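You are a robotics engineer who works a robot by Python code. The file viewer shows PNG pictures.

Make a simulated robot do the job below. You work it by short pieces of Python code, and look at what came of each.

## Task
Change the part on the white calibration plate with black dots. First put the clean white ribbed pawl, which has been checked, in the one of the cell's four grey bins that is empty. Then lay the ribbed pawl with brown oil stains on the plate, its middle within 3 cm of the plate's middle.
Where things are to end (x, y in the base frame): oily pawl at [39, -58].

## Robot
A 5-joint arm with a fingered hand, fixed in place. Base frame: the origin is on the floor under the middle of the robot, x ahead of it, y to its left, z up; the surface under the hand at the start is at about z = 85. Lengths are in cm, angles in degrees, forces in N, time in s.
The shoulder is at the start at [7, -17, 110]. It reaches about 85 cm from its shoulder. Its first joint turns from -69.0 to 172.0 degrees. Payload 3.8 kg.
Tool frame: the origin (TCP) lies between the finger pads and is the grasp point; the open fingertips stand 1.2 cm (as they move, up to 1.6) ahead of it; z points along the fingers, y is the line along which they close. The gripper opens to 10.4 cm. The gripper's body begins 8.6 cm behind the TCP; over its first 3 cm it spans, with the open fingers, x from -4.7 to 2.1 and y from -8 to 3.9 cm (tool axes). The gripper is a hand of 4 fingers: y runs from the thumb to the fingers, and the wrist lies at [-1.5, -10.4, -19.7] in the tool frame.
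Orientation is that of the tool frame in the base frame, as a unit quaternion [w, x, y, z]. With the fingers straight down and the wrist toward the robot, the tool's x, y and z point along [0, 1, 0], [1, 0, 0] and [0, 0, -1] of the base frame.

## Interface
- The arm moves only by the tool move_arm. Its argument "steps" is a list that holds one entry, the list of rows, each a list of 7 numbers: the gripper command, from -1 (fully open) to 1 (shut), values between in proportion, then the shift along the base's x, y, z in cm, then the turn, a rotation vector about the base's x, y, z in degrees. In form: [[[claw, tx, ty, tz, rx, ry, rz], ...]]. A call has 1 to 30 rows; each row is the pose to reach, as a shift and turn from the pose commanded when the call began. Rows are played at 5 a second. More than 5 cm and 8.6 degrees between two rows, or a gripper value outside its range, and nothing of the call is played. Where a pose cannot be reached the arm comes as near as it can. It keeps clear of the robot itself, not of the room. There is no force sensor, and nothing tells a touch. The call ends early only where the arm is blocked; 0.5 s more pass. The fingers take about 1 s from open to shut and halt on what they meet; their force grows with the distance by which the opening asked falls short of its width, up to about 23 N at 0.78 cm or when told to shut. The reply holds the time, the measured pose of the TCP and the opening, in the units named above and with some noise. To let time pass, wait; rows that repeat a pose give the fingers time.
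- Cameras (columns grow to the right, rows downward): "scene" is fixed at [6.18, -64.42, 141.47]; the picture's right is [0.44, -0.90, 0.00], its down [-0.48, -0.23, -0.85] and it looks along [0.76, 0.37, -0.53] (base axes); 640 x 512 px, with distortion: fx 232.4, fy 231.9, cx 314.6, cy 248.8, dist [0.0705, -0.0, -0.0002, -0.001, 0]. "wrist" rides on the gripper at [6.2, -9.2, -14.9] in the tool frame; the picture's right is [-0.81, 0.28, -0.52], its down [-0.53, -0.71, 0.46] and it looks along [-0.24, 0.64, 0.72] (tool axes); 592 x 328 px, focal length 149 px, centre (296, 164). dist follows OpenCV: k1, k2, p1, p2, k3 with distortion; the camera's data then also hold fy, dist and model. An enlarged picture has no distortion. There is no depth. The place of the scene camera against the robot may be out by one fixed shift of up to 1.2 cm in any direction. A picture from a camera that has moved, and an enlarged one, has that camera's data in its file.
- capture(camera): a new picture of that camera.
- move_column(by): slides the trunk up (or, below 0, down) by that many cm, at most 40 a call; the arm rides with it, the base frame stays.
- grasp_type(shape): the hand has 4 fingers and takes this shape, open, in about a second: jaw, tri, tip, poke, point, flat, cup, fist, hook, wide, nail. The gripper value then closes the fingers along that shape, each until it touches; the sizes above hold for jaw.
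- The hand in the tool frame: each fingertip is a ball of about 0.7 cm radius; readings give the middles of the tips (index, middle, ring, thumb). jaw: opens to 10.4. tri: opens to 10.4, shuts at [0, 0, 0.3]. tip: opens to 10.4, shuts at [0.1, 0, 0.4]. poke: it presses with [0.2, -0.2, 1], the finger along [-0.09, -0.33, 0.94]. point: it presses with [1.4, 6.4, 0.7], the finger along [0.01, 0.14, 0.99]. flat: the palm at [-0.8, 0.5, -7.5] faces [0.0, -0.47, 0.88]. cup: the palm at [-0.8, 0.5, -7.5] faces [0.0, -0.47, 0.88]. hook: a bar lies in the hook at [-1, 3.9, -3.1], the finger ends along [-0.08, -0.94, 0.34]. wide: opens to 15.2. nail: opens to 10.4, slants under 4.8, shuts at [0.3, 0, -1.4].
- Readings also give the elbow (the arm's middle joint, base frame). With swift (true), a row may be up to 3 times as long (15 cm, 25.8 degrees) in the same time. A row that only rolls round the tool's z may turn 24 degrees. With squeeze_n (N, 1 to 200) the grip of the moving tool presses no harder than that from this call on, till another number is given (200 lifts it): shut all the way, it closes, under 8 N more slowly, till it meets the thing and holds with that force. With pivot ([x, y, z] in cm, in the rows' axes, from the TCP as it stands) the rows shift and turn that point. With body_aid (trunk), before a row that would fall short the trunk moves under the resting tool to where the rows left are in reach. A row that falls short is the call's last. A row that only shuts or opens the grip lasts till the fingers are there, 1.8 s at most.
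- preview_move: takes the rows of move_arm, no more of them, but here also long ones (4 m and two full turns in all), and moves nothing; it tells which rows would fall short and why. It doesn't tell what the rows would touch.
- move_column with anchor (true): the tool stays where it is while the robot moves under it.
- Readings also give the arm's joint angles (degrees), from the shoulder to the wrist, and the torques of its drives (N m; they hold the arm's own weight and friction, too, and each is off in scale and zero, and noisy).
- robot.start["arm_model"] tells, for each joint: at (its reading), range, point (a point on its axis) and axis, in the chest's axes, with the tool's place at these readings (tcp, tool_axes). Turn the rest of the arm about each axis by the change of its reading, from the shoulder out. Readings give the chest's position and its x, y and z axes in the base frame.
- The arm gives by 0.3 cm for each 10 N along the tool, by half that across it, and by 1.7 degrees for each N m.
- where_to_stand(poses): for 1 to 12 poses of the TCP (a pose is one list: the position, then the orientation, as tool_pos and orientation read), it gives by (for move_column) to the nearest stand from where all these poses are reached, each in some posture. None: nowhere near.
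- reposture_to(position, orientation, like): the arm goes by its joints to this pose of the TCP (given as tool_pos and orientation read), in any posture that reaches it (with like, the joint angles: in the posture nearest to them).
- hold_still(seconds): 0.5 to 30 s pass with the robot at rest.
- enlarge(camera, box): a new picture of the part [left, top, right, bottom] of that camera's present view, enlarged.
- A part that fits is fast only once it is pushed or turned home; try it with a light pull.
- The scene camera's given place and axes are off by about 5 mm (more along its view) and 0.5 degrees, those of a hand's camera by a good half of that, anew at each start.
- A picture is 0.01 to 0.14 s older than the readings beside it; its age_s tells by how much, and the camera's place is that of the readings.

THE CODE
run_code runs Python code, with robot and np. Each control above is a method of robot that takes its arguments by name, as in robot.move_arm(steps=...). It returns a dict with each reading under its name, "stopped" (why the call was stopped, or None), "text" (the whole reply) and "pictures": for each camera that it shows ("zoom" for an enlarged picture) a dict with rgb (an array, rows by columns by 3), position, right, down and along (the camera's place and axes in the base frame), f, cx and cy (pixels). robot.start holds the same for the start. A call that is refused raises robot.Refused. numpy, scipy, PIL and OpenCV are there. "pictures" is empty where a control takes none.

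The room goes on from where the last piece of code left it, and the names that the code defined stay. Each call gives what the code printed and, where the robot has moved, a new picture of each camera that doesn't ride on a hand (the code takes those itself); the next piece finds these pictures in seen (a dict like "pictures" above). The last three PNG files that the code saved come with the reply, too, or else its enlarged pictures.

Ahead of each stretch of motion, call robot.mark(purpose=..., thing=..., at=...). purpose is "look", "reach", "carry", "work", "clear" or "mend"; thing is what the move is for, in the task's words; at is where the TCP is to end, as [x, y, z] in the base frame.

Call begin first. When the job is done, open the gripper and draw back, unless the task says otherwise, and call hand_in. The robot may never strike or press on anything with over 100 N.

Request:
begin()

```text
The code runs in /workdir/runs/start0.
clock: 0.0
tool_pos: [62.2, -28.92, 131.77]
orientation: [0.0, 0.707, 0.708, 0.001]
finger_gap: 10.35
shape: jaw
fingertips: [[0.6, 5.76, 0.35], [-1.12, 5.91, 0.41], [-2.8, 5.92, 0.02], [-0.01, -5.89, 0.18]]
joint angles: [126.9, 12.4, 0.0, 12.8, 0.0, -102.8, -12.4]
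joint torques: [12.37, -4.31, -0.95, 6.13, -0.2, 0.48, -0.09]
elbow: [31.64, -24.36, 132.23]
trunk travel left (down, up): [-55.2, 38.8]
chest position: [0.11, 0.05, 110.05]
chest axes: [[1.0, 0.0, -0.0001], [0.0, 1.0, 0.0002], [0.0001, -0.0002, 1.0]]
at 0 s; pictures: scene
```

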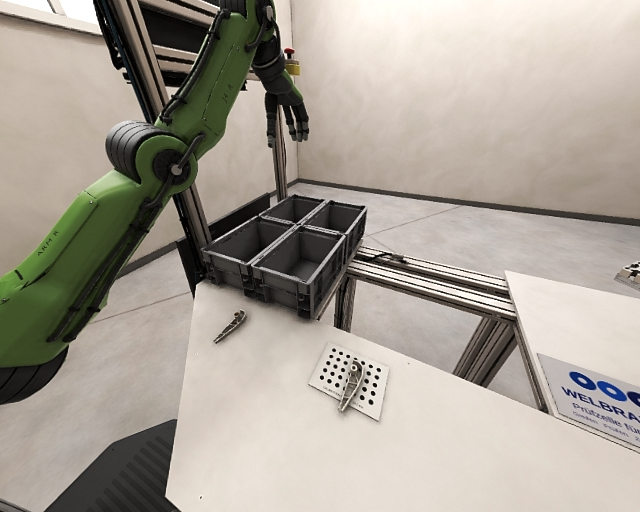

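```python
from PIL import Image
print(robot.start.keys())
print(robot.start['arm_model'])
print(robot.start['text'])
def sv(p,name,s=1):
    im=Image.fromarray(np.asarray(p['rgb']).astype('uint8'))
    if s!=1: im=im.resize((int(im.width*s),int(im.height*s)),Image.LANCZOS)
    im.save(name)
z1=robot.enlarge(camera='scene',box=[295,330,405,430])
print(z1['text'])
z1=z1['pictures']['zoom']; print({k:v for k,v in z1.items() if k!='rgb'}, z1['rgb'].shape)
z2=robot.enlarge(camera='scene',box=[190,290,270,360])['pictures']['zoom']
w0=robot.capture(camera='wrist')['pictures']['wrist']
print({k:v for k,v in w0.items() if k!='rgb'})
sv(z1,'z1.png');sv(z2,'z2.png');sv(w0,'w0.png',2)
```

```text
dict_keys(['stopped', 'text', 'clock', 'tool_pos', 'orientation', 'finger_gap', 'shape', 'fingertips', 'joint angles', 'joint torques', 'elbow', 'trunk travel left (down, up)', 'chest position', 'chest axes', 'pictures', 'arm_model'])
{'at': [126.94, 12.45, 0.0, 12.82, 0.0, -102.77, -12.44], 'range': [[-66.0, 170.0], [-23.0, 147.0], [0.0, 0.0], [2.0, 144.0], [0.0, 0.0], [-115.0, 115.0], [-172.0, 172.0]], 'point': [[6.99, -10.02, 0.01], [6.99, -16.94, 0.01], [14.94, -19.13, 5.99], [31.71, -24.25, 22.31], [39.65, -26.3, 27.18], [51.75, -30.35, 41.63], [55.06, -30.35, 37.24]], 'axis': [[0.0, -1.0, 0.0002], [0.601, -0.0001, -0.7992], [0.0, 0.0, 0.0], [-0.1723, -0.9765, -0.1294], [0.0, 0.0, 0.0], [-0.1723, -0.9765, -0.1294], [0.6018, -0.0003, -0.7987]], 'slides': [False, False, False, False, False, False, False], 'tcp': [62.19, -28.86, 21.91], 'tool_axes': [[0.0002, 1.0, -0.0003], [1.0, -0.0002, -0.0001], [-0.0001, -0.0003, -1.0]]}
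clock: 0.0
tool_pos: [62.2, -28.92, 131.77]
orientation: [0.0, 0.707, 0.708, 0.001]
finger_gap: 10.35
shape: jaw
fingertips: [[0.6, 5.76, 0.35], [-1.12, 5.91, 0.41], [-2.8, 5.92, 0.02], [-0.01, -5.89, 0.18]]
joint angles: [126.9, 12.4, 0.0, 12.8, 0.0, -102.8, -12.4]
joint torques: [12.37, -4.31, -0.95, 6.13, -0.2, 0.48, -0.09]
elbow: [31.64, -24.36, 132.23]
trunk travel left (down, up): [-55.2, 38.8]
chest position: [0.11, 0.05, 110.05]
chest axes: [[1.0, 0.0, -0.0001], [0.0, 1.0, 0.0002], [0.0001, -0.0002, 1.0]]
5.41 times; it has an f, cx and cy of its own
{'position': array([  6.18, -64.42, 141.47]), 'right': array([ 0.4417, -0.8971,  0.    ]), 'down': array([-0.477 , -0.2349, -0.8469]), 'along': array([ 0.7598,  0.3741, -0.5317]), 'f': 1256.2, 'cx': 132.1, 'cy': -432.2, 'age_s': 0.061} (512, 640, 3)
{'position': array([ 53.06, -22.72, 146.73]), 'right': array([ 0.2752, -0.811 ,  0.5163]), 'down': array([-0.7132, -0.5324, -0.456 ]), 'along': array([ 0.6447, -0.2428, -0.7249]), 'f': 149.1, 'cx': 296.0, 'cy': 164.0, 'age_s': 0.021}
at 0 s; pictures: z1.png, z2.png, w0.png
```

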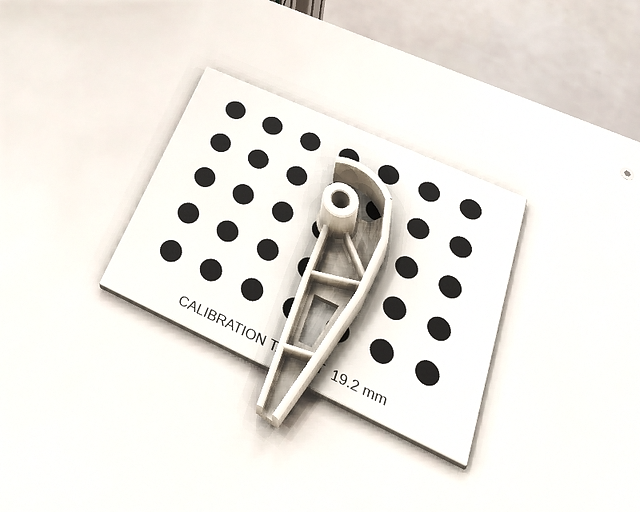

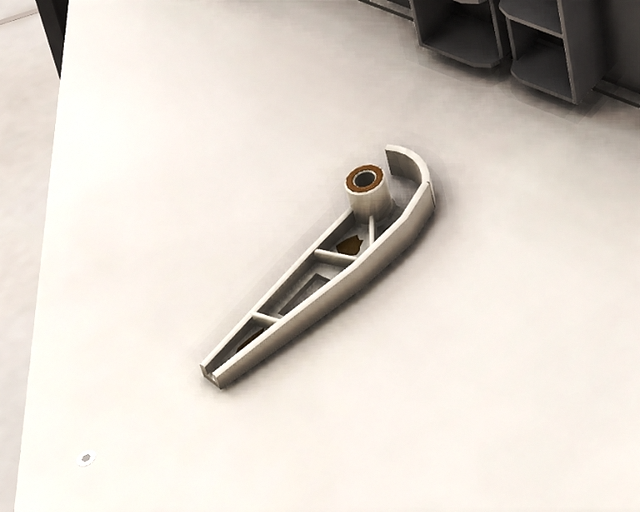

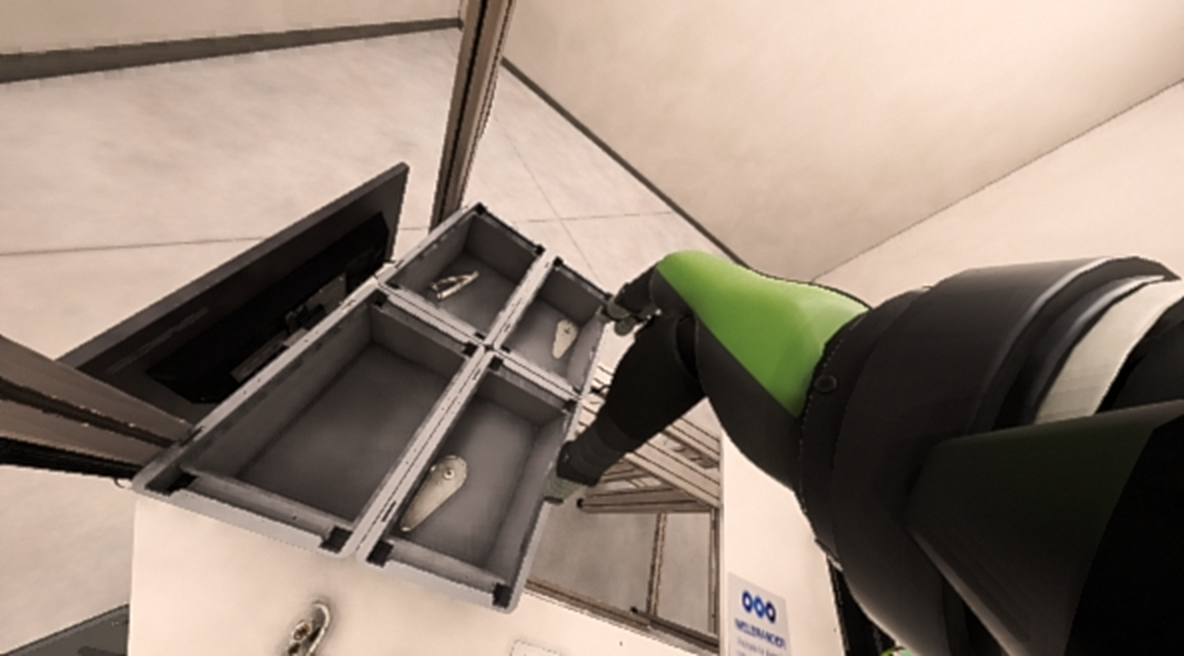

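```python
z3=robot.enlarge(camera='wrist',box=[55,90,315,315])['pictures']['zoom']
z4=robot.enlarge(camera='scene',box=[190,180,380,332])['pictures']['zoom']
z5=robot.enlarge(camera='wrist',box=[60,130,250,285])['pictures']['zoom']
for z in (z3,z4,z5): print({k:v for k,v in z.items() if k!='rgb'}, z['rgb'].shape)
sv(z3,'z3.png',2);sv(z4,'z4.png',2);sv(z5,'z5.png',2)
print({k:v for k,v in robot.start['pictures']['scene'].items() if k!='rgb'})
```

```text
{'position': array([ 53.06, -22.72, 146.73]), 'right': array([ 0.2752, -0.811 ,  0.5163]), 'down': array([-0.7132, -0.5324, -0.456 ]), 'along': array([ 0.6447, -0.2428, -0.7249]), 'f': 217.4, 'cx': 431.5, 'cy': 107.9, 'age_s': 0.021} (328, 592, 3)
{'position': array([  6.18, -64.42, 141.47]), 'right': array([ 0.4417, -0.8971,  0.    ]), 'down': array([-0.477 , -0.2349, -0.8469]), 'along': array([ 0.7598,  0.3741, -0.5317]), 'f': 788.0, 'cx': 416.5, 'cy': 232.0, 'age_s': 0.061} (512, 640, 3)
{'position': array([ 53.06, -22.72, 146.73]), 'right': array([ 0.2752, -0.811 ,  0.5163]), 'down': array([-0.7132, -0.5324, -0.456 ]), 'along': array([ 0.6447, -0.2428, -0.7249]), 'f': 315.6, 'cx': 594.4, 'cy': 71.9, 'age_s': 0.021} (328, 592, 3)
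{'position': array([  6.18, -64.42, 141.47]), 'right': array([ 0.4417, -0.8971,  0.    ]), 'down': array([-0.477 , -0.2349, -0.8469]), 'along': array([ 0.7598,  0.3741, -0.5317]), 'f': 232.4, 'cx': 314.6, 'cy': 248.8, 'fy': 231.9, 'dist': array([ 0.0705, -0.    , -0.0002, -0.001 ,  0.    ]), 'model': 'radial', 'age_s': 0.061}
at 0 s; pictures: z3.png, z4.png, z5.png
```

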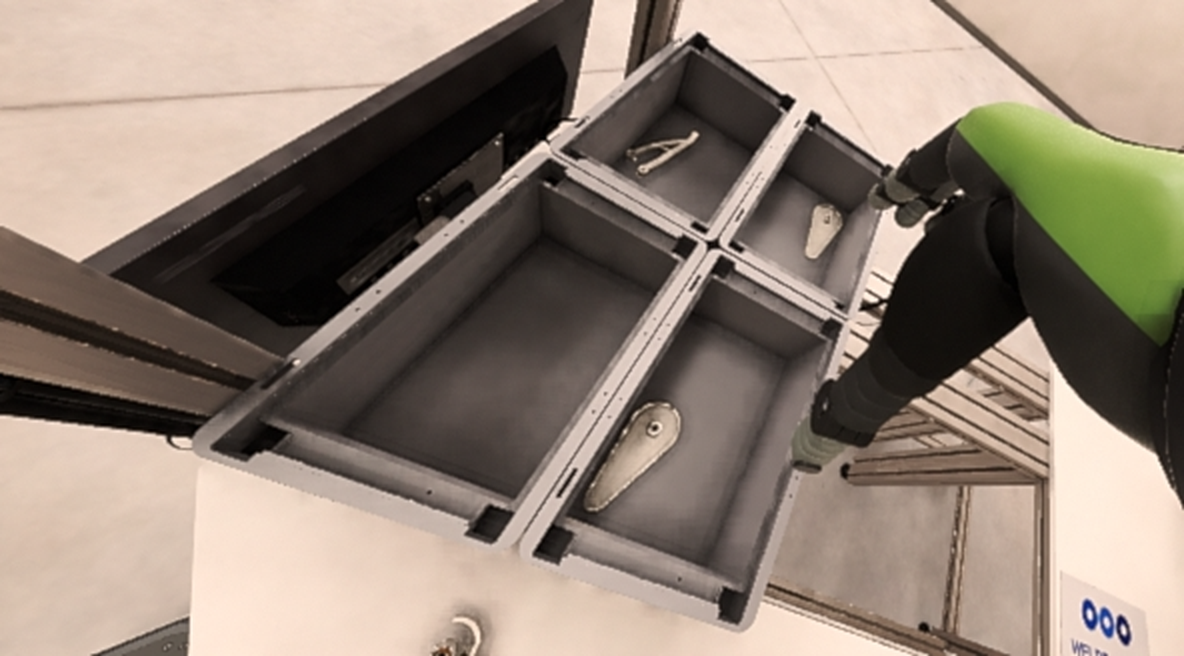

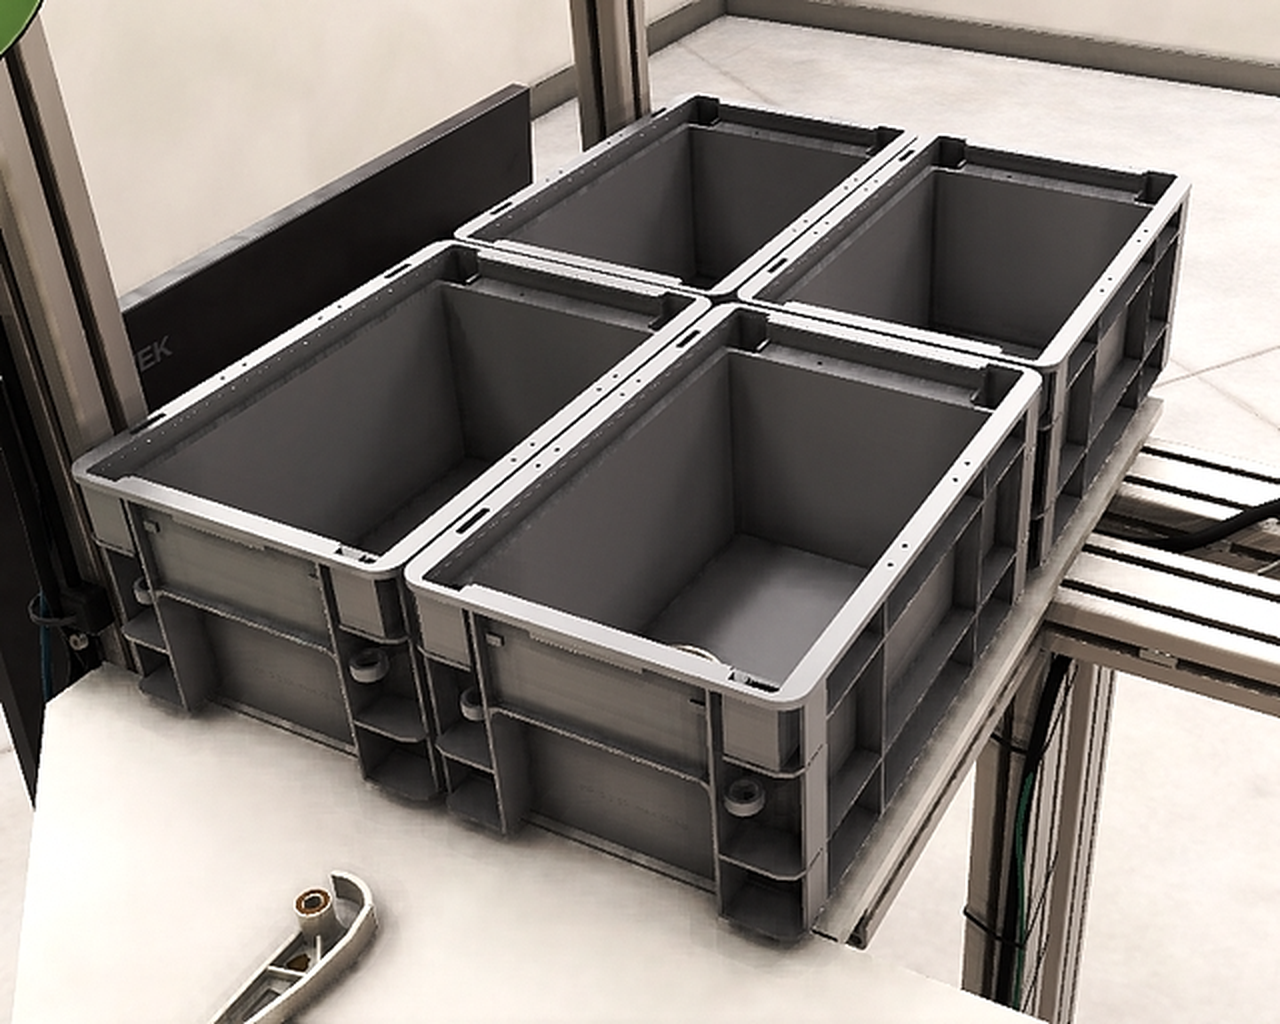

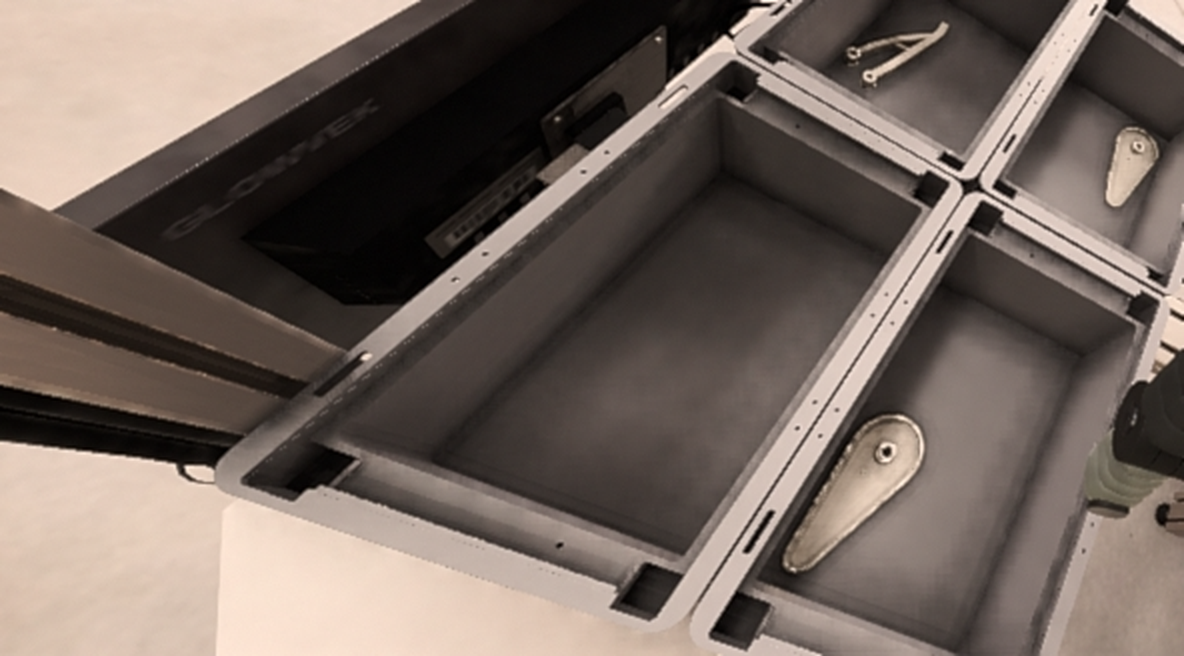

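```python
import cv2
from scipy.spatial.transform import Rotation as Rot
np.set_printoptions(precision=2,suppress=True,linewidth=150)
def ray(p,u,v,s=1):
    u=(u+0.5)/s-0.5; v=(v+0.5)/s-0.5
    if 'dist' in p:
        K=np.array([[p['f'],0,p['cx']],[0,p['fy'],p['cy']],[0,0,1]])
        x,y=cv2.undistortPoints(np.array([[[u,v]]],float),K,np.array(p['dist'],float))[0,0]
    else: x=(u-p['cx'])/p['f']; y=(v-p['cy'])/p['f']
    d=np.array(p['along'])+x*np.array(p['right'])+y*np.array(p['down'])
    return np.array(p['position'],float),d/np.linalg.norm(d)
def onz(p,u,v,z,s=1):
    o,d=ray(p,u,v,s); return o+d*(z-o[2])/d[2]
def tri(*rs):
    A=np.zeros((3,3));b=np.zeros(3)
    for o,d in rs:
        M=np.eye(3)-np.outer(d,d);A+=M;b+=M@o
    x=np.linalg.solve(A,b)
    return x,[round(float(np.linalg.norm(np.cross(x-o,d))),2) for o,d in rs]
def proj(p,X):
    X=np.atleast_2d(X)-np.array(p['position'])
    z=X@p['along'];x=X@p['right']/z;y=X@p['down']/z
    if 'dist' in p:
        k=1+p['dist'][0]*(x*x+y*y);return np.c_[p['cx']+p['f']*x*k,p['cy']+p['fy']*y*k]
    return np.c_[p['cx']+p['f']*x,p['cy']+p['f']*y]
prs={'NL near-left':((72,466),(190,445)),'NL near-right':((395,578),(507,550)),'NL far-right':((716,298),(711,245)),'NL far-left':((447,239),(545,143)),
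'NR near-right':((797,708),(748,635)),'NR far-right':((1043,371),(848,320)),'FL far left':((695,94),(696,31)),'floor corner NL':((467,457),(544,234)),'inner top NL far left':((444,281),(539,188)), 'floor NR far-left':((738,531),(693,311))}
for k,(a,b) in prs.items():
    print(k,*tri(ray(z4,*a,2),ray(z3,*b,2)))
print('plate corners')
for z in (85,85.3):
    P=[onz(z1,*c,z) for c in [(207,67),(528,199),(466,466),(100,286)]]
    print(np.array(P),np.mean(P,0))
    D=[onz(z1,*c,z) for c in [(235,109),(470,209),(427,372),(171,250)]]
    print(np.array(D),np.linalg.norm(D[0]-D[1])/6,np.linalg.norm(D[1]-D[2])/4,np.linalg.norm(D[2]-D[3])/6,np.linalg.norm(D[3]-D[0])/4)
z6=robot.enlarge(camera='wrist',box=[110,270,210,328])['pictures']['zoom']
z7=robot.enlarge(camera='wrist',box=[230,270,330,328])['pictures']['zoom']
sv(z6,'z6.png',2);sv(z7,'z7.png',2)
```

```text
NL near-left [ 48.49  -2.93 100.4 ] [0.66, 0.66]
NL near-right [ 48.79 -22.03  99.78] [0.37, 0.37]
NL far-right [ 77.16 -22.2  101.28] [0.29, 0.29]
NL far-left [ 77.89  -2.6  100.8 ] [0.54, 0.54]
NR near-right [ 48.79 -42.01  99.86] [0.19, 0.19]
NR far-right [ 78.48 -41.39 100.28] [0.1, 0.1]
FL far left [104.28  -4.65 102.34] [0.06, 0.06]
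floor corner NL [74.6  -4.66 87.07] [0.62, 0.62]
inner top NL far left [ 73.7   -5.35 100.23] [0.38, 0.38]
floor NR far-left [ 74.78 -24.7   87.26] [0.51, 0.51]
plate corners
[[ 44.98 -49.64  85.  ]
 [ 45.08 -65.99  85.  ]
 [ 32.8  -66.02  85.  ]
 [ 32.63 -49.82  85.  ]] [ 38.87 -57.87  85.  ]
[[ 43.37 -51.86  85.  ]
 [ 43.39 -63.66  85.  ]
 [ 35.53 -63.73  85.  ]
 [ 35.48 -51.96  85.  ]] 1.9674751917974698 1.9643525861376279 1.9612517308730706 1.974085289079753
[[ 44.77 -49.72  85.3 ]
 [ 44.87 -65.98  85.3 ]
 [ 32.66 -66.02  85.3 ]
 [ 32.49 -49.89  85.3 ]] [ 38.7 -57.9  85.3]
[[ 43.17 -51.93  85.3 ]
 [ 43.19 -63.67  85.3 ]
 [ 35.37 -63.73  85.3 ]
 [ 35.32 -52.03  85.3 ]] 1.9570228709627024 1.953916854318233 1.9508324725188675 1.963597851737376
at 0 s; pictures: z6.png, z7.png
```

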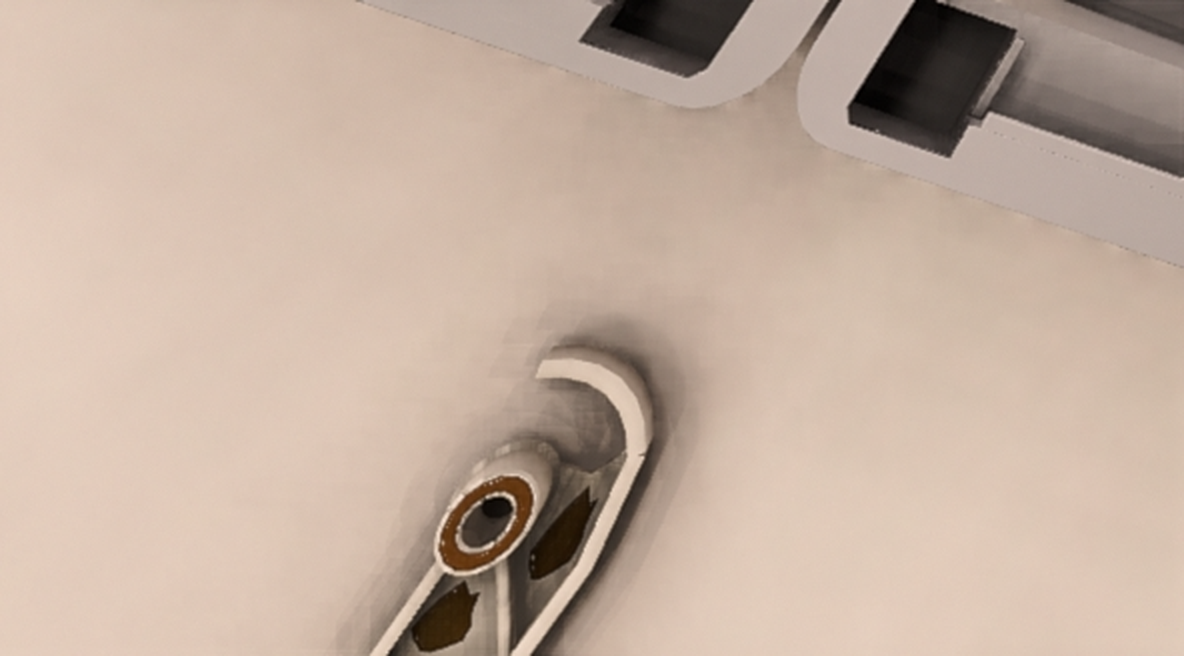

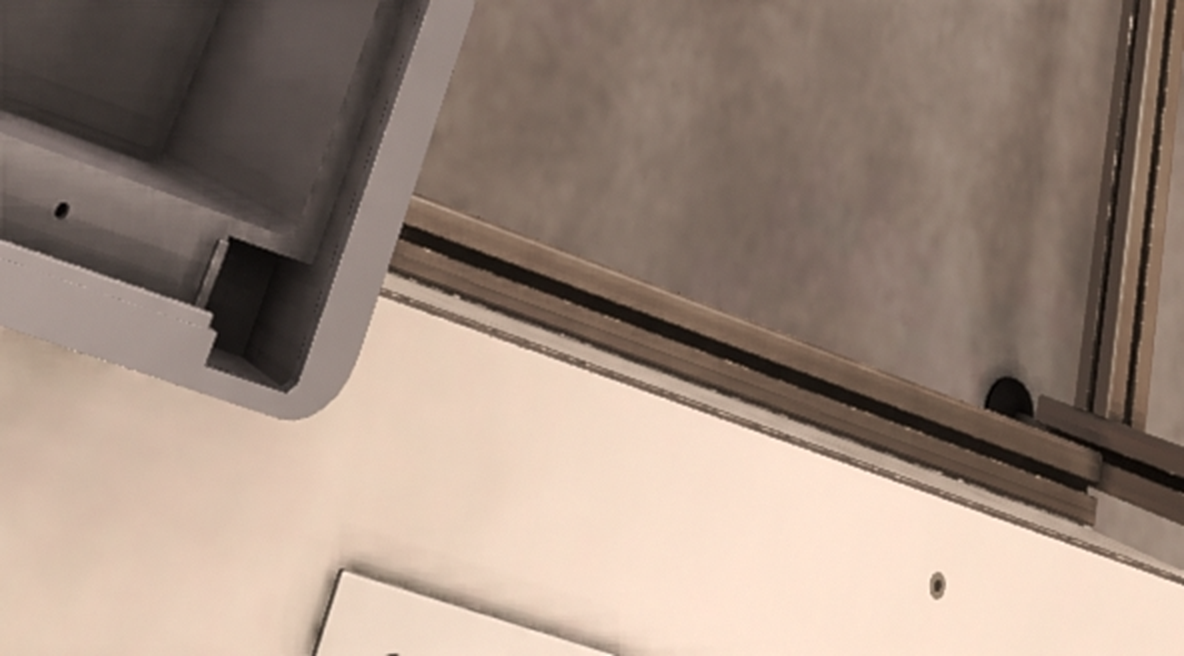

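```python
print('plate corner',*tri(ray(z1,207,67),ray(z7,343,571,2)))
print('screw',*tri(ray(z1,627,173),ray(z7,937,585,2)))
print('boss',*tri(ray(z2,364,179),ray(z6,486,524,2)))
print('hook tip',*tri(ray(z2,387,148),ray(z6,540,369,2)))
print('seam',*tri(ray(z2,428,181),ray(z6,636,455,2)))
for z in (85,85.3,86,86.3): print(z,onz(z7,343,571,z,2),onz(z1,207,67,z))
c1=robot.enlarge(camera='scene',box=[318,350,388,418])['pictures']['zoom']
c2=robot.enlarge(camera='scene',box=[200,300,260,350])['pictures']['zoom']
sv(c1,'c1.png',2);sv(c2,'c2.png',2)
c3=robot.enlarge(camera='scene',box=[60,0,340,230])['pictures']['zoom']
sv(c3,'c3.png',2)
```

```text
plate corner [ 44.94 -49.87  85.32] [0.22, 0.22]
screw [ 48.63 -70.01  84.83] [0.02, 0.02]
boss [ 40.38 -22.2   87.44] [0.51, 0.51]
hook tip [ 42.54 -21.36  86.79] [0.5, 0.5]
seam [ 41.8  -24.1   86.85] [0.43, 0.43]
85 [ 45.03 -50.2   85.  ] [ 44.98 -49.64  85.  ]
85.3 [ 45.07 -50.07  85.3 ] [ 44.77 -49.72  85.3 ]
86 [ 45.16 -49.75  86.  ] [ 44.29 -49.9   86.  ]
86.3 [ 45.2  -49.62  86.3 ] [ 44.09 -49.98  86.3 ]
at 0 s; pictures: c1.png, c2.png, c3.png
```

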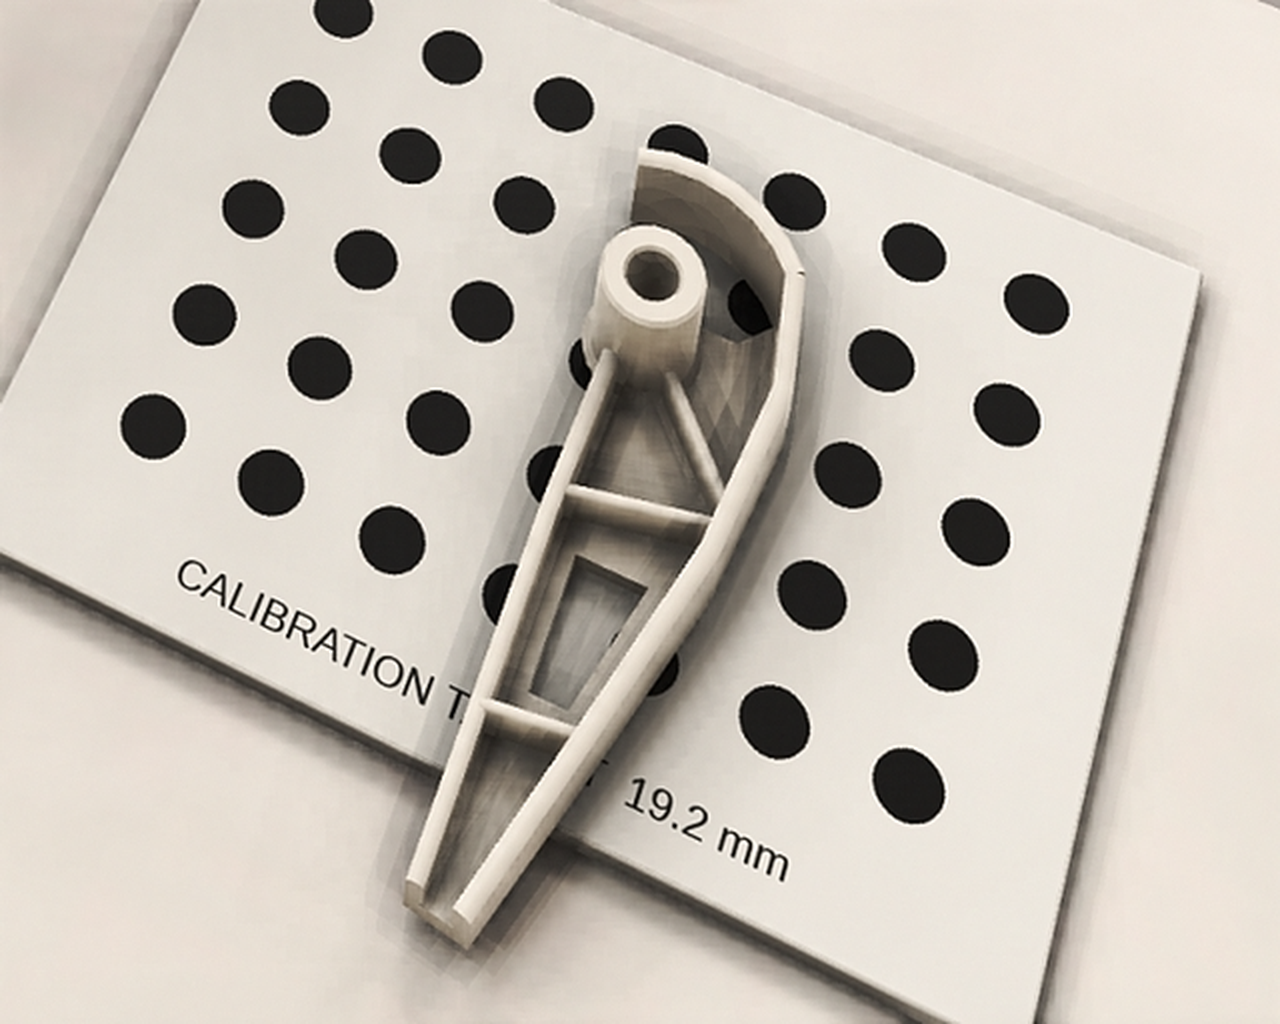

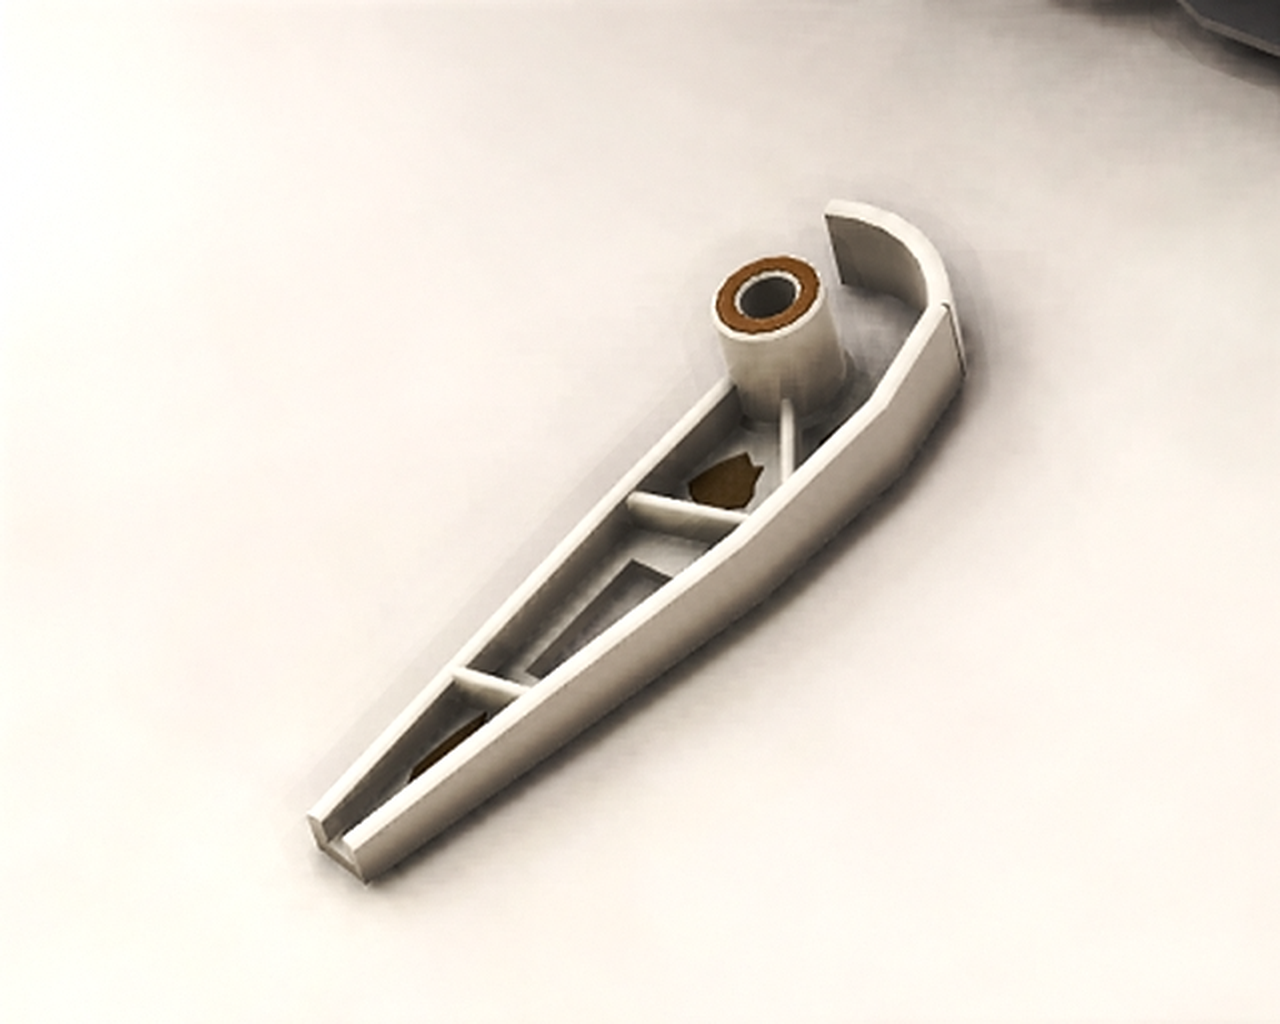

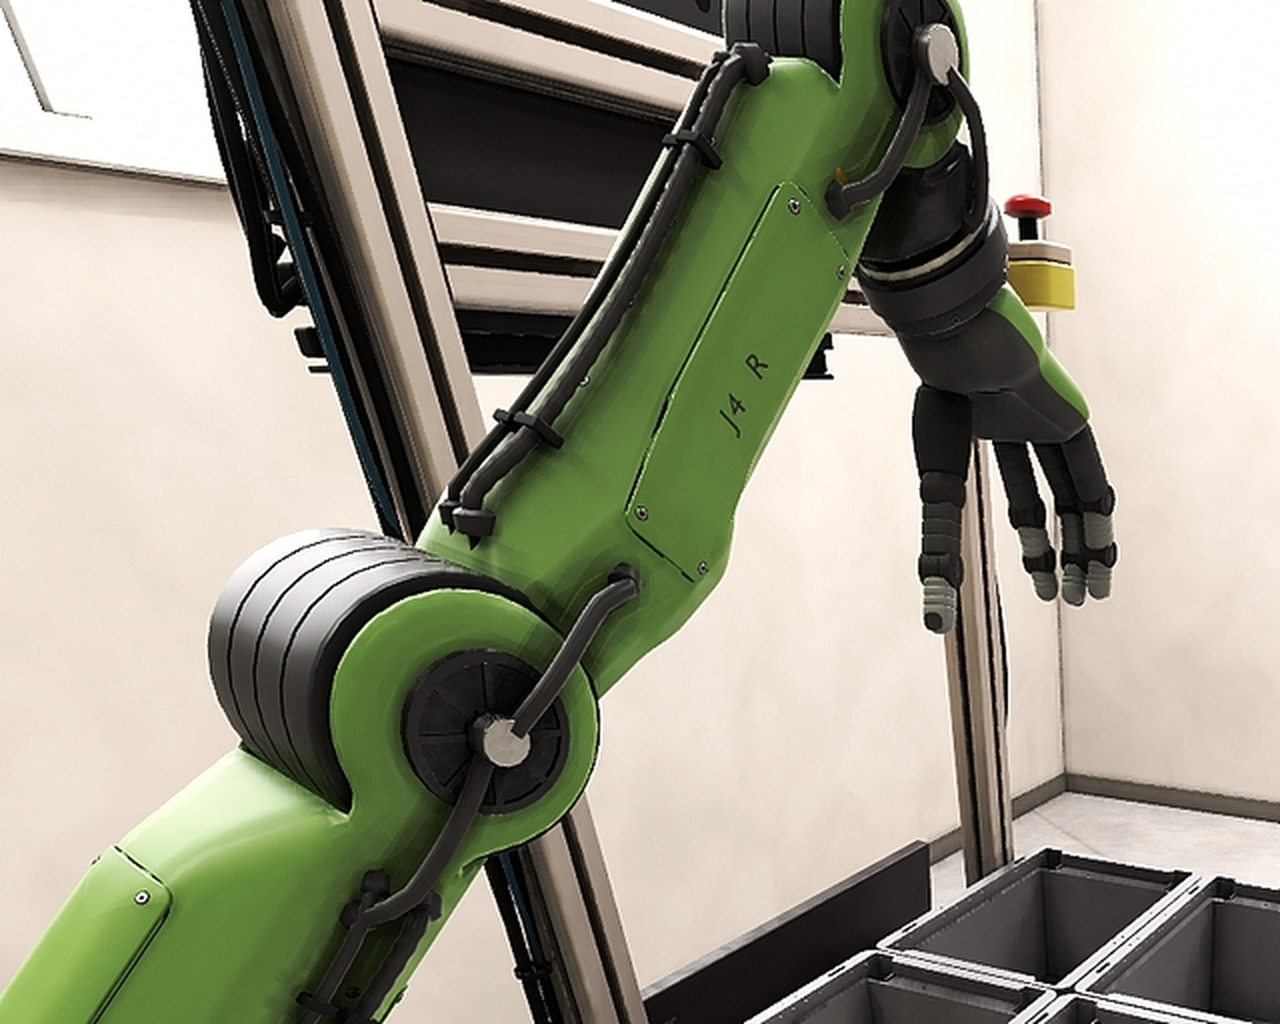

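```python
from scipy.optimize import least_squares
am=robot.start['arm_model']
J=[0,1,3,5,6]
at=np.array(am['at'])[J]; rng=np.array(am['range'])[J]; PT=np.array(am['point'])[J]; AX=np.array(am['axis'])[J]
AX/=np.linalg.norm(AX,axis=1)[:,None]
T0=np.array(am['tcp']); R0=np.array(am['tool_axes']).T
def fk(q,h,full=False):
    R=np.eye(3);t=np.array([0.05,0.0,h]);pts=[]
    for i in range(5):
        pts.append(R@PT[i]+t)
        Ri=Rot.from_rotvec(AX[i]*np.radians(q[i]-at[i])).as_matrix()
        t=t+R@(PT[i]-Ri@PT[i]);R=R@Ri
    p=R@T0+t
    return (p,R@R0,np.array(pts)) if full else (p,R@R0)
print(fk(at,110.05,True))
RD=np.array([[0,1,0],[1,0,0],[0,0,-1.]]).T
def Ryaw(a): return Rot.from_euler('z',a,degrees=True).as_matrix()@RD
def quat(R):
    x,y,z,w=Rot.from_matrix(R).as_quat();return [float(w),float(x),float(y),float(z)]
def Rq(q): return Rot.from_quat([q[1],q[2],q[3],q[0]]).as_matrix()
lo=np.r_[rng[:,0],110.05-55.2];hi=np.r_[rng[:,1],110.05+38.8]
def ik6(p,R,x0):
    def f(x):
        pp,RR=fk(x[:5],x[5]);return np.r_[pp-p,Rot.from_matrix(RR@R.T).as_rotvec()*30]
    s=least_squares(f,np.clip(x0,lo+1e-3,hi-1e-3),bounds=(lo,hi));return s.x,np.linalg.norm(s.fun)
def allik(p,R,n=25):
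    rs=np.random.RandomState(0);out=[]
    for i in range(n):
        x,e=ik6(np.array(p,float),R,lo+(hi-lo)*rs.rand(6))
        if e<0.05 and not any(np.abs(x-o).max()<1 for o in out): out.append(x)
    return out
for nm,p in (('clean',[38,-58,86.5]),('oily',[37,-22,86.2]),('bin',[65,-12.5,88])):
    for yaw in (-100,-90,-60,-30,0,30,60,90):
        print(nm,yaw,[o.round(0).tolist() for o in allik(p,Ryaw(yaw),12)])
cl={'tipL':(411,886),'tipR':(466,912),'rib1L':(480,703),'rib1R':(583,733),'rib2L':(560,489),'rib2R':(718,522),'seam':(795,272),'hook':(640,157),'kink':(783,400)}
oi={'tipL':(315,815),'tipR':(355,845),'rib1L':(450,670),'rib1R':(540,693),'rib2L':(625,495),'rib2R':(758,522),'seam':(940,305),'hook':(828,208),'kink':(880,402)}
for k in cl: print(k,onz(c1,*cl[k],86.9,2),onz(c2,*oi[k],86.6,2))
print('boss',onz(c1,652,273,88.0,2),onz(c2,767,295,87.7,2))
```

```text
(array([ 62.24, -28.86, 131.96]), array([[ 0.,  1., -0.],
       [ 1., -0., -0.],
       [-0., -0., -1.]]), array([[  7.04, -10.02, 110.06],
       [  7.04, -16.94, 110.06],
       [ 31.76, -24.25, 132.36],
       [ 51.8 , -30.35, 151.68],
       [ 55.11, -30.35, 147.29]]))
clean -100 [[8.0, 37.0, 61.0, -73.0, 93.0, 142.0]]
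clean -90 [[5.0, 37.0, 60.0, -64.0, 87.0, 144.0]]
clean -60 []
clean -30 [[-60.0, 100.0, 88.0, -16.0, 125.0, 130.0]]
clean 0 [[-53.0, 94.0, 78.0, 12.0, 94.0, 128.0]]
clean 30 [[-54.0, 99.0, 66.0, 42.0, 75.0, 124.0]]
clean 60 [[-58.0, 109.0, 52.0, 71.0, 58.0, 117.0]]
clean 90 [[-66.0, 118.0, 36.0, 97.0, 36.0, 111.0]]
oily -100 []
oily -90 []
oily -60 []
oily -30 []
oily 0 []
oily 30 [[-45.0, 123.0, 141.0, -30.0, 100.0, 117.0]]
oily 60 [[-45.0, 124.0, 130.0, -1.0, 77.0, 117.0]]
oily 90 [[-4.0, 143.0, 113.0, 64.0, 88.0, 87.0], [-42.0, 134.0, 121.0, 26.0, 61.0, 114.0]]
bin -100 []
bin -90 []
bin -60 []
bin -30 []
bin 0 [[127.0, -3.0, 8.0, -98.0, 3.0, 67.0]]
bin 30 []
bin 60 []
bin 90 []
tipL [ 30.34 -58.1   86.9 ] [ 31.01 -21.96  86.6 ]
tipR [ 30.36 -58.87  86.9 ] [ 30.91 -22.79  86.6 ]
rib1L [ 32.94 -58.11  86.9 ] [ 33.54 -21.85  86.6 ]
rib1R [ 33.2  -59.53  86.9 ] [ 33.8  -23.23  86.6 ]
rib2L [ 36.25 -58.12  86.9 ] [ 36.87 -21.87  86.6 ]
rib2R [ 36.82 -60.34  86.9 ] [ 37.34 -23.89  86.6 ]
seam [ 41.01 -60.25  86.9 ] [ 41.62 -23.54  86.6 ]
hook [ 41.78 -57.5   86.9 ] [ 42.37 -20.75  86.6 ]
kink [ 38.98 -60.67  86.9 ] [ 39.79 -23.98  86.6 ]
boss [ 39.34 -58.4   88.  ] [ 39.94 -21.98  87.7 ]
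at 0 s; pictures: none, as the robot has not moved
```

```python
def Rt(yaw,ty=0,tx=0):
    return Ryaw(yaw)@Rot.from_euler('y',ty,degrees=True).as_matrix()@Rot.from_euler('x',tx,degrees=True).as_matrix()
def solve1(p,h,fR,a0=0,n=14,rngA=(-60,60)):
    rs=np.random.RandomState(1);out=[]
    l=np.r_[lo[:5],rngA[0]];u=np.r_[hi[:5],rngA[1]]
    def f(x):
        pp,RR=fk(x[:5],h);return np.r_[pp-p,Rot.from_matrix(RR@fR(x[5]).T).as_rotvec()*30]
    for i in range(n):
        s=least_squares(f,l+(u-l)*rs.rand(6),bounds=(l,u))
        if np.linalg.norm(s.fun)<0.05 and not any(np.abs(s.x-o).max()<1 for o in out): out.append(s.x)
    return [o.round(0).tolist() for o in out]
for h in (110,116,122,128,134,138,141,144,147):
    print('h',h)
    print('  clean -95',solve1([37.7,-59.2,86.5],h,lambda a:Rt(-95,a)))
    print('  oily 88',solve1([38.3,-22.9,86.3],h,lambda a:Rt(87,a)))
    print('  bin yaw',solve1([65,-11.5,88],h,lambda a:Rt(a)))
    print('  plate yaw',solve1([39,-58,86.5],h,lambda a:Rt(a),rngA=(-120,120)))
```

```text
h 110
  clean -95 []
  oily 88 [[-38.0, 138.0, 115.0, 39.0, 72.0, 7.0]]
  bin yaw [[46.0, -4.0, 91.0, -101.0, -5.0, 7.0]]
  plate yaw [[-61.0, 117.0, 39.0, 92.0, 46.0, 80.0]]
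h 116
  clean -95 []
  oily 88 [[-44.0, 129.0, 123.0, 17.0, 55.0, -8.0]]
  bin yaw [[40.0, -4.0, 90.0, -93.0, -5.0, 7.0]]
  plate yaw [[-56.0, 109.0, 52.0, 71.0, 60.0, 58.0]]
h 122
  clean -95 [[22.0, 47.0, 75.0, -114.0, 61.0, -25.0]]
  oily 88 []
  bin yaw [[35.0, -4.0, 85.0, -84.0, -5.0, 7.0]]
  plate yaw [[-54.0, 102.0, 64.0, 47.0, 74.0, 34.0]]
h 128
  clean -95 [[18.0, 44.0, 70.0, -104.0, 67.0, -22.0], [-41.0, 74.0, 100.0, -52.0, 164.0, 39.0]]
  oily 88 []
  bin yaw [[31.0, -4.0, 79.0, -74.0, -5.0, 6.0]]
  plate yaw [[-53.0, 96.0, 80.0, 8.0, 99.0, -4.0]]
h 134
  clean -95 [[15.0, 41.0, 64.0, -93.0, 73.0, -17.0], [-26.0, 56.0, 90.0, -50.0, 139.0, 34.0]]
  oily 88 []
  bin yaw [[30.0, -4.0, 70.0, -63.0, -5.0, 6.0]]
  plate yaw []
h 138
  clean -95 [[13.0, 40.0, 61.0, -84.0, 78.0, -12.0], [-18.0, 49.0, 82.0, -49.0, 128.0, 30.0]]
  oily 88 []
  bin yaw [[30.0, -3.0, 62.0, -54.0, -5.0, 6.0]]
  plate yaw []
h 141
  clean -95 [[11.0, 38.0, 58.0, -76.0, 82.0, -8.0], [-13.0, 44.0, 75.0, -49.0, 119.0, 25.0]]
  oily 88 []
  bin yaw [[31.0, -3.0, 54.0, -48.0, -5.0, 5.0]]
  plate yaw [[10.0, 38.0, 61.0, -76.0, 94.0, -102.0]]
h 144
  clean -95 [[8.0, 37.0, 56.0, -65.0, 89.0, -0.0], [-6.0, 40.0, 66.0, -50.0, 109.0, 19.0]]
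  oily 88 []
  bin yaw [[33.0, -3.0, 44.0, -40.0, -4.0, 5.0]]
  plate yaw [[6.0, 37.0, 59.0, -62.0, 84.0, -87.0]]
h 147
  clean -95 []
  oily 88 []
  bin yaw [[38.0, -3.0, 28.0, -29.0, -4.0, 5.0]]
  plate yaw [[6.0, 36.0, 53.0, -49.0, 75.0, -76.0]]
at 0 s; pictures: none, as the robot has not moved
```

```python
def ik5(p,R,h,q0,wr=30):
    def f(q):
        pp,RR=fk(q,h);return np.r_[(pp-p)*5,Rot.from_matrix(RR@R.T).as_rotvec()*wr]
    s=least_squares(f,np.clip(q0,lo[:5]+1e-3,hi[:5]-1e-3),bounds=(lo[:5],hi[:5]))
    pp,RR=fk(s.x,h)
    return s.x,np.linalg.norm(pp-p),np.degrees(Rot.from_matrix(RR@R.T).magnitude()),RR
from scipy.spatial.transform import Slerp
Rg=Rt(-95)
for pv in ([55,-38,122],[52,-42,118],[49,-46,114],[47,-50,112]):
    pv=np.array(pv,float)
    Rn=Rt(-45)
    def f(v):
        R=Rot.from_rotvec(v).as_matrix()@Rn;r=[]
        for h in (110,118,127,136,144):
            q,ep,er,RR=ik5(pv,R,h,[50,25,70,-70,40]);r+=list(np.degrees(Rot.from_matrix(RR@R.T).as_rotvec())*10)
        return np.r_[r,np.degrees(v)*0.2]
    s=least_squares(f,np.zeros(3),diff_step=1e-3,x_scale=0.1,max_nfev=15)
    R=Rot.from_rotvec(s.x).as_matrix()@Rn
    print(pv,'dev',np.degrees(s.x),'z',R[:,2],'y',R[:,1])
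    for h in (110,118,127,136,144):
        q,ep,er,RR=ik5(pv,R,h,[50,25,70,-70,40]);print('  ',h,q.round(0),round(ep,2),round(er,2),fk(q,h,True)[2][2])
def height(p,top,bot,zb,s=2):
    B=onz(p,*bot,zb,s);o,d=ray(p,*top,s)
    x,e=tri((o,d),(B,np.array([0,0,1.])));return x[2]-zb,e
print('hook',height(c2,(826,216),(840,284),85),'seam',height(c2,(947,308),(966,378),85),'kink',height(c2,(888,408),(908,472),85),'rib2',height(c2,(740,550),(758,603),85),'tip',height(c2,(354,853),(364,882),85))
```

```text
[ 55. -38. 122.] dev [-47.73  -6.08  41.2 ] z [ 0.36 -0.64 -0.68] y [0.92 0.12 0.37]
   110 [  72.   26.  114. -115.  -34.] 0.06 2.04 [ 37.1  -31.67 103.61]
   118 [  59.   28.  121. -112.  -27.] 0.03 1.66 [ 34.14 -32.91 104.89]
   127 [  41.   31.  127. -102.  -18.] 0.03 2.22 [ 28.11 -34.67 106.92]
   136 [ 23.  35. 128. -88.  -8.] 0.0 0.01 [ 20.77 -36.4  111.63]
   144 [ 12.  36. 124. -74.  -2.] 0.05 3.96 [ 15.45 -36.98 117.76]
[ 52. -42. 118.] dev [-49.14   1.41  38.32] z [ 0.24 -0.71 -0.67] y [0.96 0.05 0.29]
   110 [  64.   33.  120. -115.  -33.] 0.11 4.18 [ 33.72 -35.67 100.06]
   118 [  50.   36.  124. -113.  -25.] 0.04 2.62 [ 30.14 -36.75 102.66]
   127 [  31.   40.  129. -101.  -13.] 0.04 2.44 [ 23.1  -38.7  106.27]
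   136 [ 14.  43. 127. -87.  -1.] 0.02 1.13 [ 16.1  -40.22 112.82]
   144 [  5.  43. 122. -74.   3.] 0.07 6.1 [ 12.07 -40.01 119.43]
[ 49. -46. 114.] dev [-49.11  10.49  35.4 ] z [ 0.09 -0.75 -0.65] y [ 0.98 -0.04  0.18]
   110 [  54.   42.  123. -115.  -30.] 0.16 6.0 [ 29.37 -39.54  97.68]
   118 [  42.   43.  125. -113.  -22.] 0.06 3.35 [ 25.77 -40.18 101.56]
   127 [  23.   47.  127. -101.   -8.] 0.04 2.44 [ 18.66 -41.88 106.9 ]
   136 [  8.  49. 125. -87.   4.] 0.03 2.08 [ 12.88 -42.67 114.43]
   144 [  0.  47. 118. -75.   6.] 0.09 7.57 [ 10.04 -41.65 120.73]
[ 47. -50. 112.] dev [-46.76  16.52  29.39] z [-0.05 -0.75 -0.66] y [ 0.98 -0.18  0.13]
   110 [  50.   48.  121. -115.  -26.] 0.17 5.91 [ 26.34 -42.21  97.73]
   118 [  38.   49.  121. -113.  -17.] 0.06 3.44 [ 23.   -42.58 102.22]
   127 [  19.   52.  123. -102.   -2.] 0.04 2.57 [ 16.69 -43.77 108.34]
   136 [  5.  53. 120. -89.   9.] 0.03 2.02 [ 11.92 -43.98 115.84]
   144 [ -1.  49. 113. -77.  11.] 0.1 7.62 [  9.7  -42.65 121.79]
hook (np.float64(1.459264569558357), [0.02, 0.02]) seam (np.float64(1.5257152760163137), [0.02, 0.02]) kink (np.float64(1.4003457744483683), [0.03, 0.03]) rib2 (np.float64(1.1552722338710169), [0.02, 0.02]) tip (np.float64(0.6126174877506259), [0.0, 0.0])
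at 0 s; pictures: none, as the robot has not moved
```

```python
def solveT(p,h,fR,q0,a0=0):
    def f(x):
        pp,RR=fk(x[:5],h);return np.r_[pp-p,Rot.from_matrix(RR@fR(x[5]).T).as_rotvec()*30]
    l=np.r_[lo[:5],-200];u=np.r_[hi[:5],200]
    s=least_squares(f,np.clip(np.r_[q0,a0],l+1e-3,u-1e-3),bounds=(l,u));return s.x[:5],s.x[5],np.linalg.norm(s.fun)
H1=143.0
qpre,a,e=solveT(np.array([37.7,-59.2,95]),H1,lambda a:Rt(-95,a),[15,41,64,-93,73],-17);print(qpre,a,e)
for s in np.linspace(0,1,11):
    q=at+(qpre-at)*s;p,R,P=fk(q,110.05,True);print(round(s,1),q.round(0),p,'z',R[:,2],'elb',P[2],'wr',P[3])
# post: right edge in scene z4 / wrist z3
print(onz(z4,150,420,100,2),onz(z3,290,362,100,2),onz(z3,200,415,100,2))
sc=robot.start['pictures']['scene']
for uv in ((209,243),(150,70),(135,0)):
    o,d=ray(sc,*uv);print(uv,o+d*(0-o[1])/d[1])
```

```text
[ 15.05  41.04  63.93 -92.    73.6 ] -16.74235343779932 6.645253736274695e-12
0.0 [ 127.   12.   13. -103.  -12.] [ 62.24 -28.86 131.96] z [-0. -0. -1.] elb [ 31.76 -24.25 132.36] wr [ 51.8  -30.35 151.68]
0.1 [ 116.   15.   18. -102.   -4.] [ 65.84 -31.73 123.52] z [-0.08  0.1  -0.99] elb [ 35.25 -25.9  126.96] wr [ 56.9  -33.26 143.96]
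0.2 [ 105.   18.   23. -101.    5.] [ 67.92 -34.77 114.6 ] z [-0.14  0.18 -0.97] elb [ 37.52 -27.52 121.05] wr [ 60.47 -36.02 135.65]
0.3 [  93.   21.   28. -100.   13.] [ 68.39 -37.94 105.53] z [-0.17  0.24 -0.96] elb [ 38.51 -29.12 114.89] wr [ 62.46 -38.59 127.08]
0.4 [ 82.  24.  33. -98.  22.] [ 67.27 -41.21  96.64] z [-0.2   0.28 -0.94] elb [ 38.2  -30.68 108.78] wr [ 62.92 -40.94 118.58]
0.5 [ 71.  27.  38. -97.  31.] [ 64.67 -44.52  88.29] z [-0.21  0.29 -0.93] elb [ 36.68 -32.22 102.99] wr [ 61.96 -43.05 110.44]
0.6 [ 60.  30.  43. -96.  39.] [ 60.77 -47.81  80.75] z [-0.22  0.28 -0.94] elb [ 34.05 -33.71  97.78] wr [ 59.76 -44.88 102.9 ]
0.7 [ 49.  32.  49. -95.  48.] [ 55.82 -51.    74.26] z [-0.23  0.24 -0.94] elb [ 30.5  -35.17  93.35] wr [ 56.53 -46.43  96.14]
0.8 [ 37.  35.  54. -94.  56.] [ 50.12 -54.02  68.96] z [-0.24  0.18 -0.95] elb [ 26.23 -36.57  89.86] wr [ 52.48 -47.66  90.27]
0.9 [ 26.  38.  59. -93.  65.] [ 43.98 -56.78  64.9 ] z [-0.26  0.11 -0.96] elb [ 21.5  -37.93  87.43] wr [ 47.85 -48.58  85.35]
1.0 [ 15.  41.  64. -92.  74.] [ 37.7  -59.2   62.05] z [-0.29  0.03 -0.96] elb [ 16.55 -39.24  86.1 ] wr [ 42.84 -49.17  81.37]
[ 53.69  -1.55 100.  ] [ 54.34  -3.28 100.  ] [ 50.31  -2.32 100.  ]
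(209, 243) [53.5   0.   99.35]
(150, 70) [ 52.16   0.   145.94]
(135, 0) [ 54.09   0.   156.76]
at 0 s; pictures: none, as the robot has not moved
```

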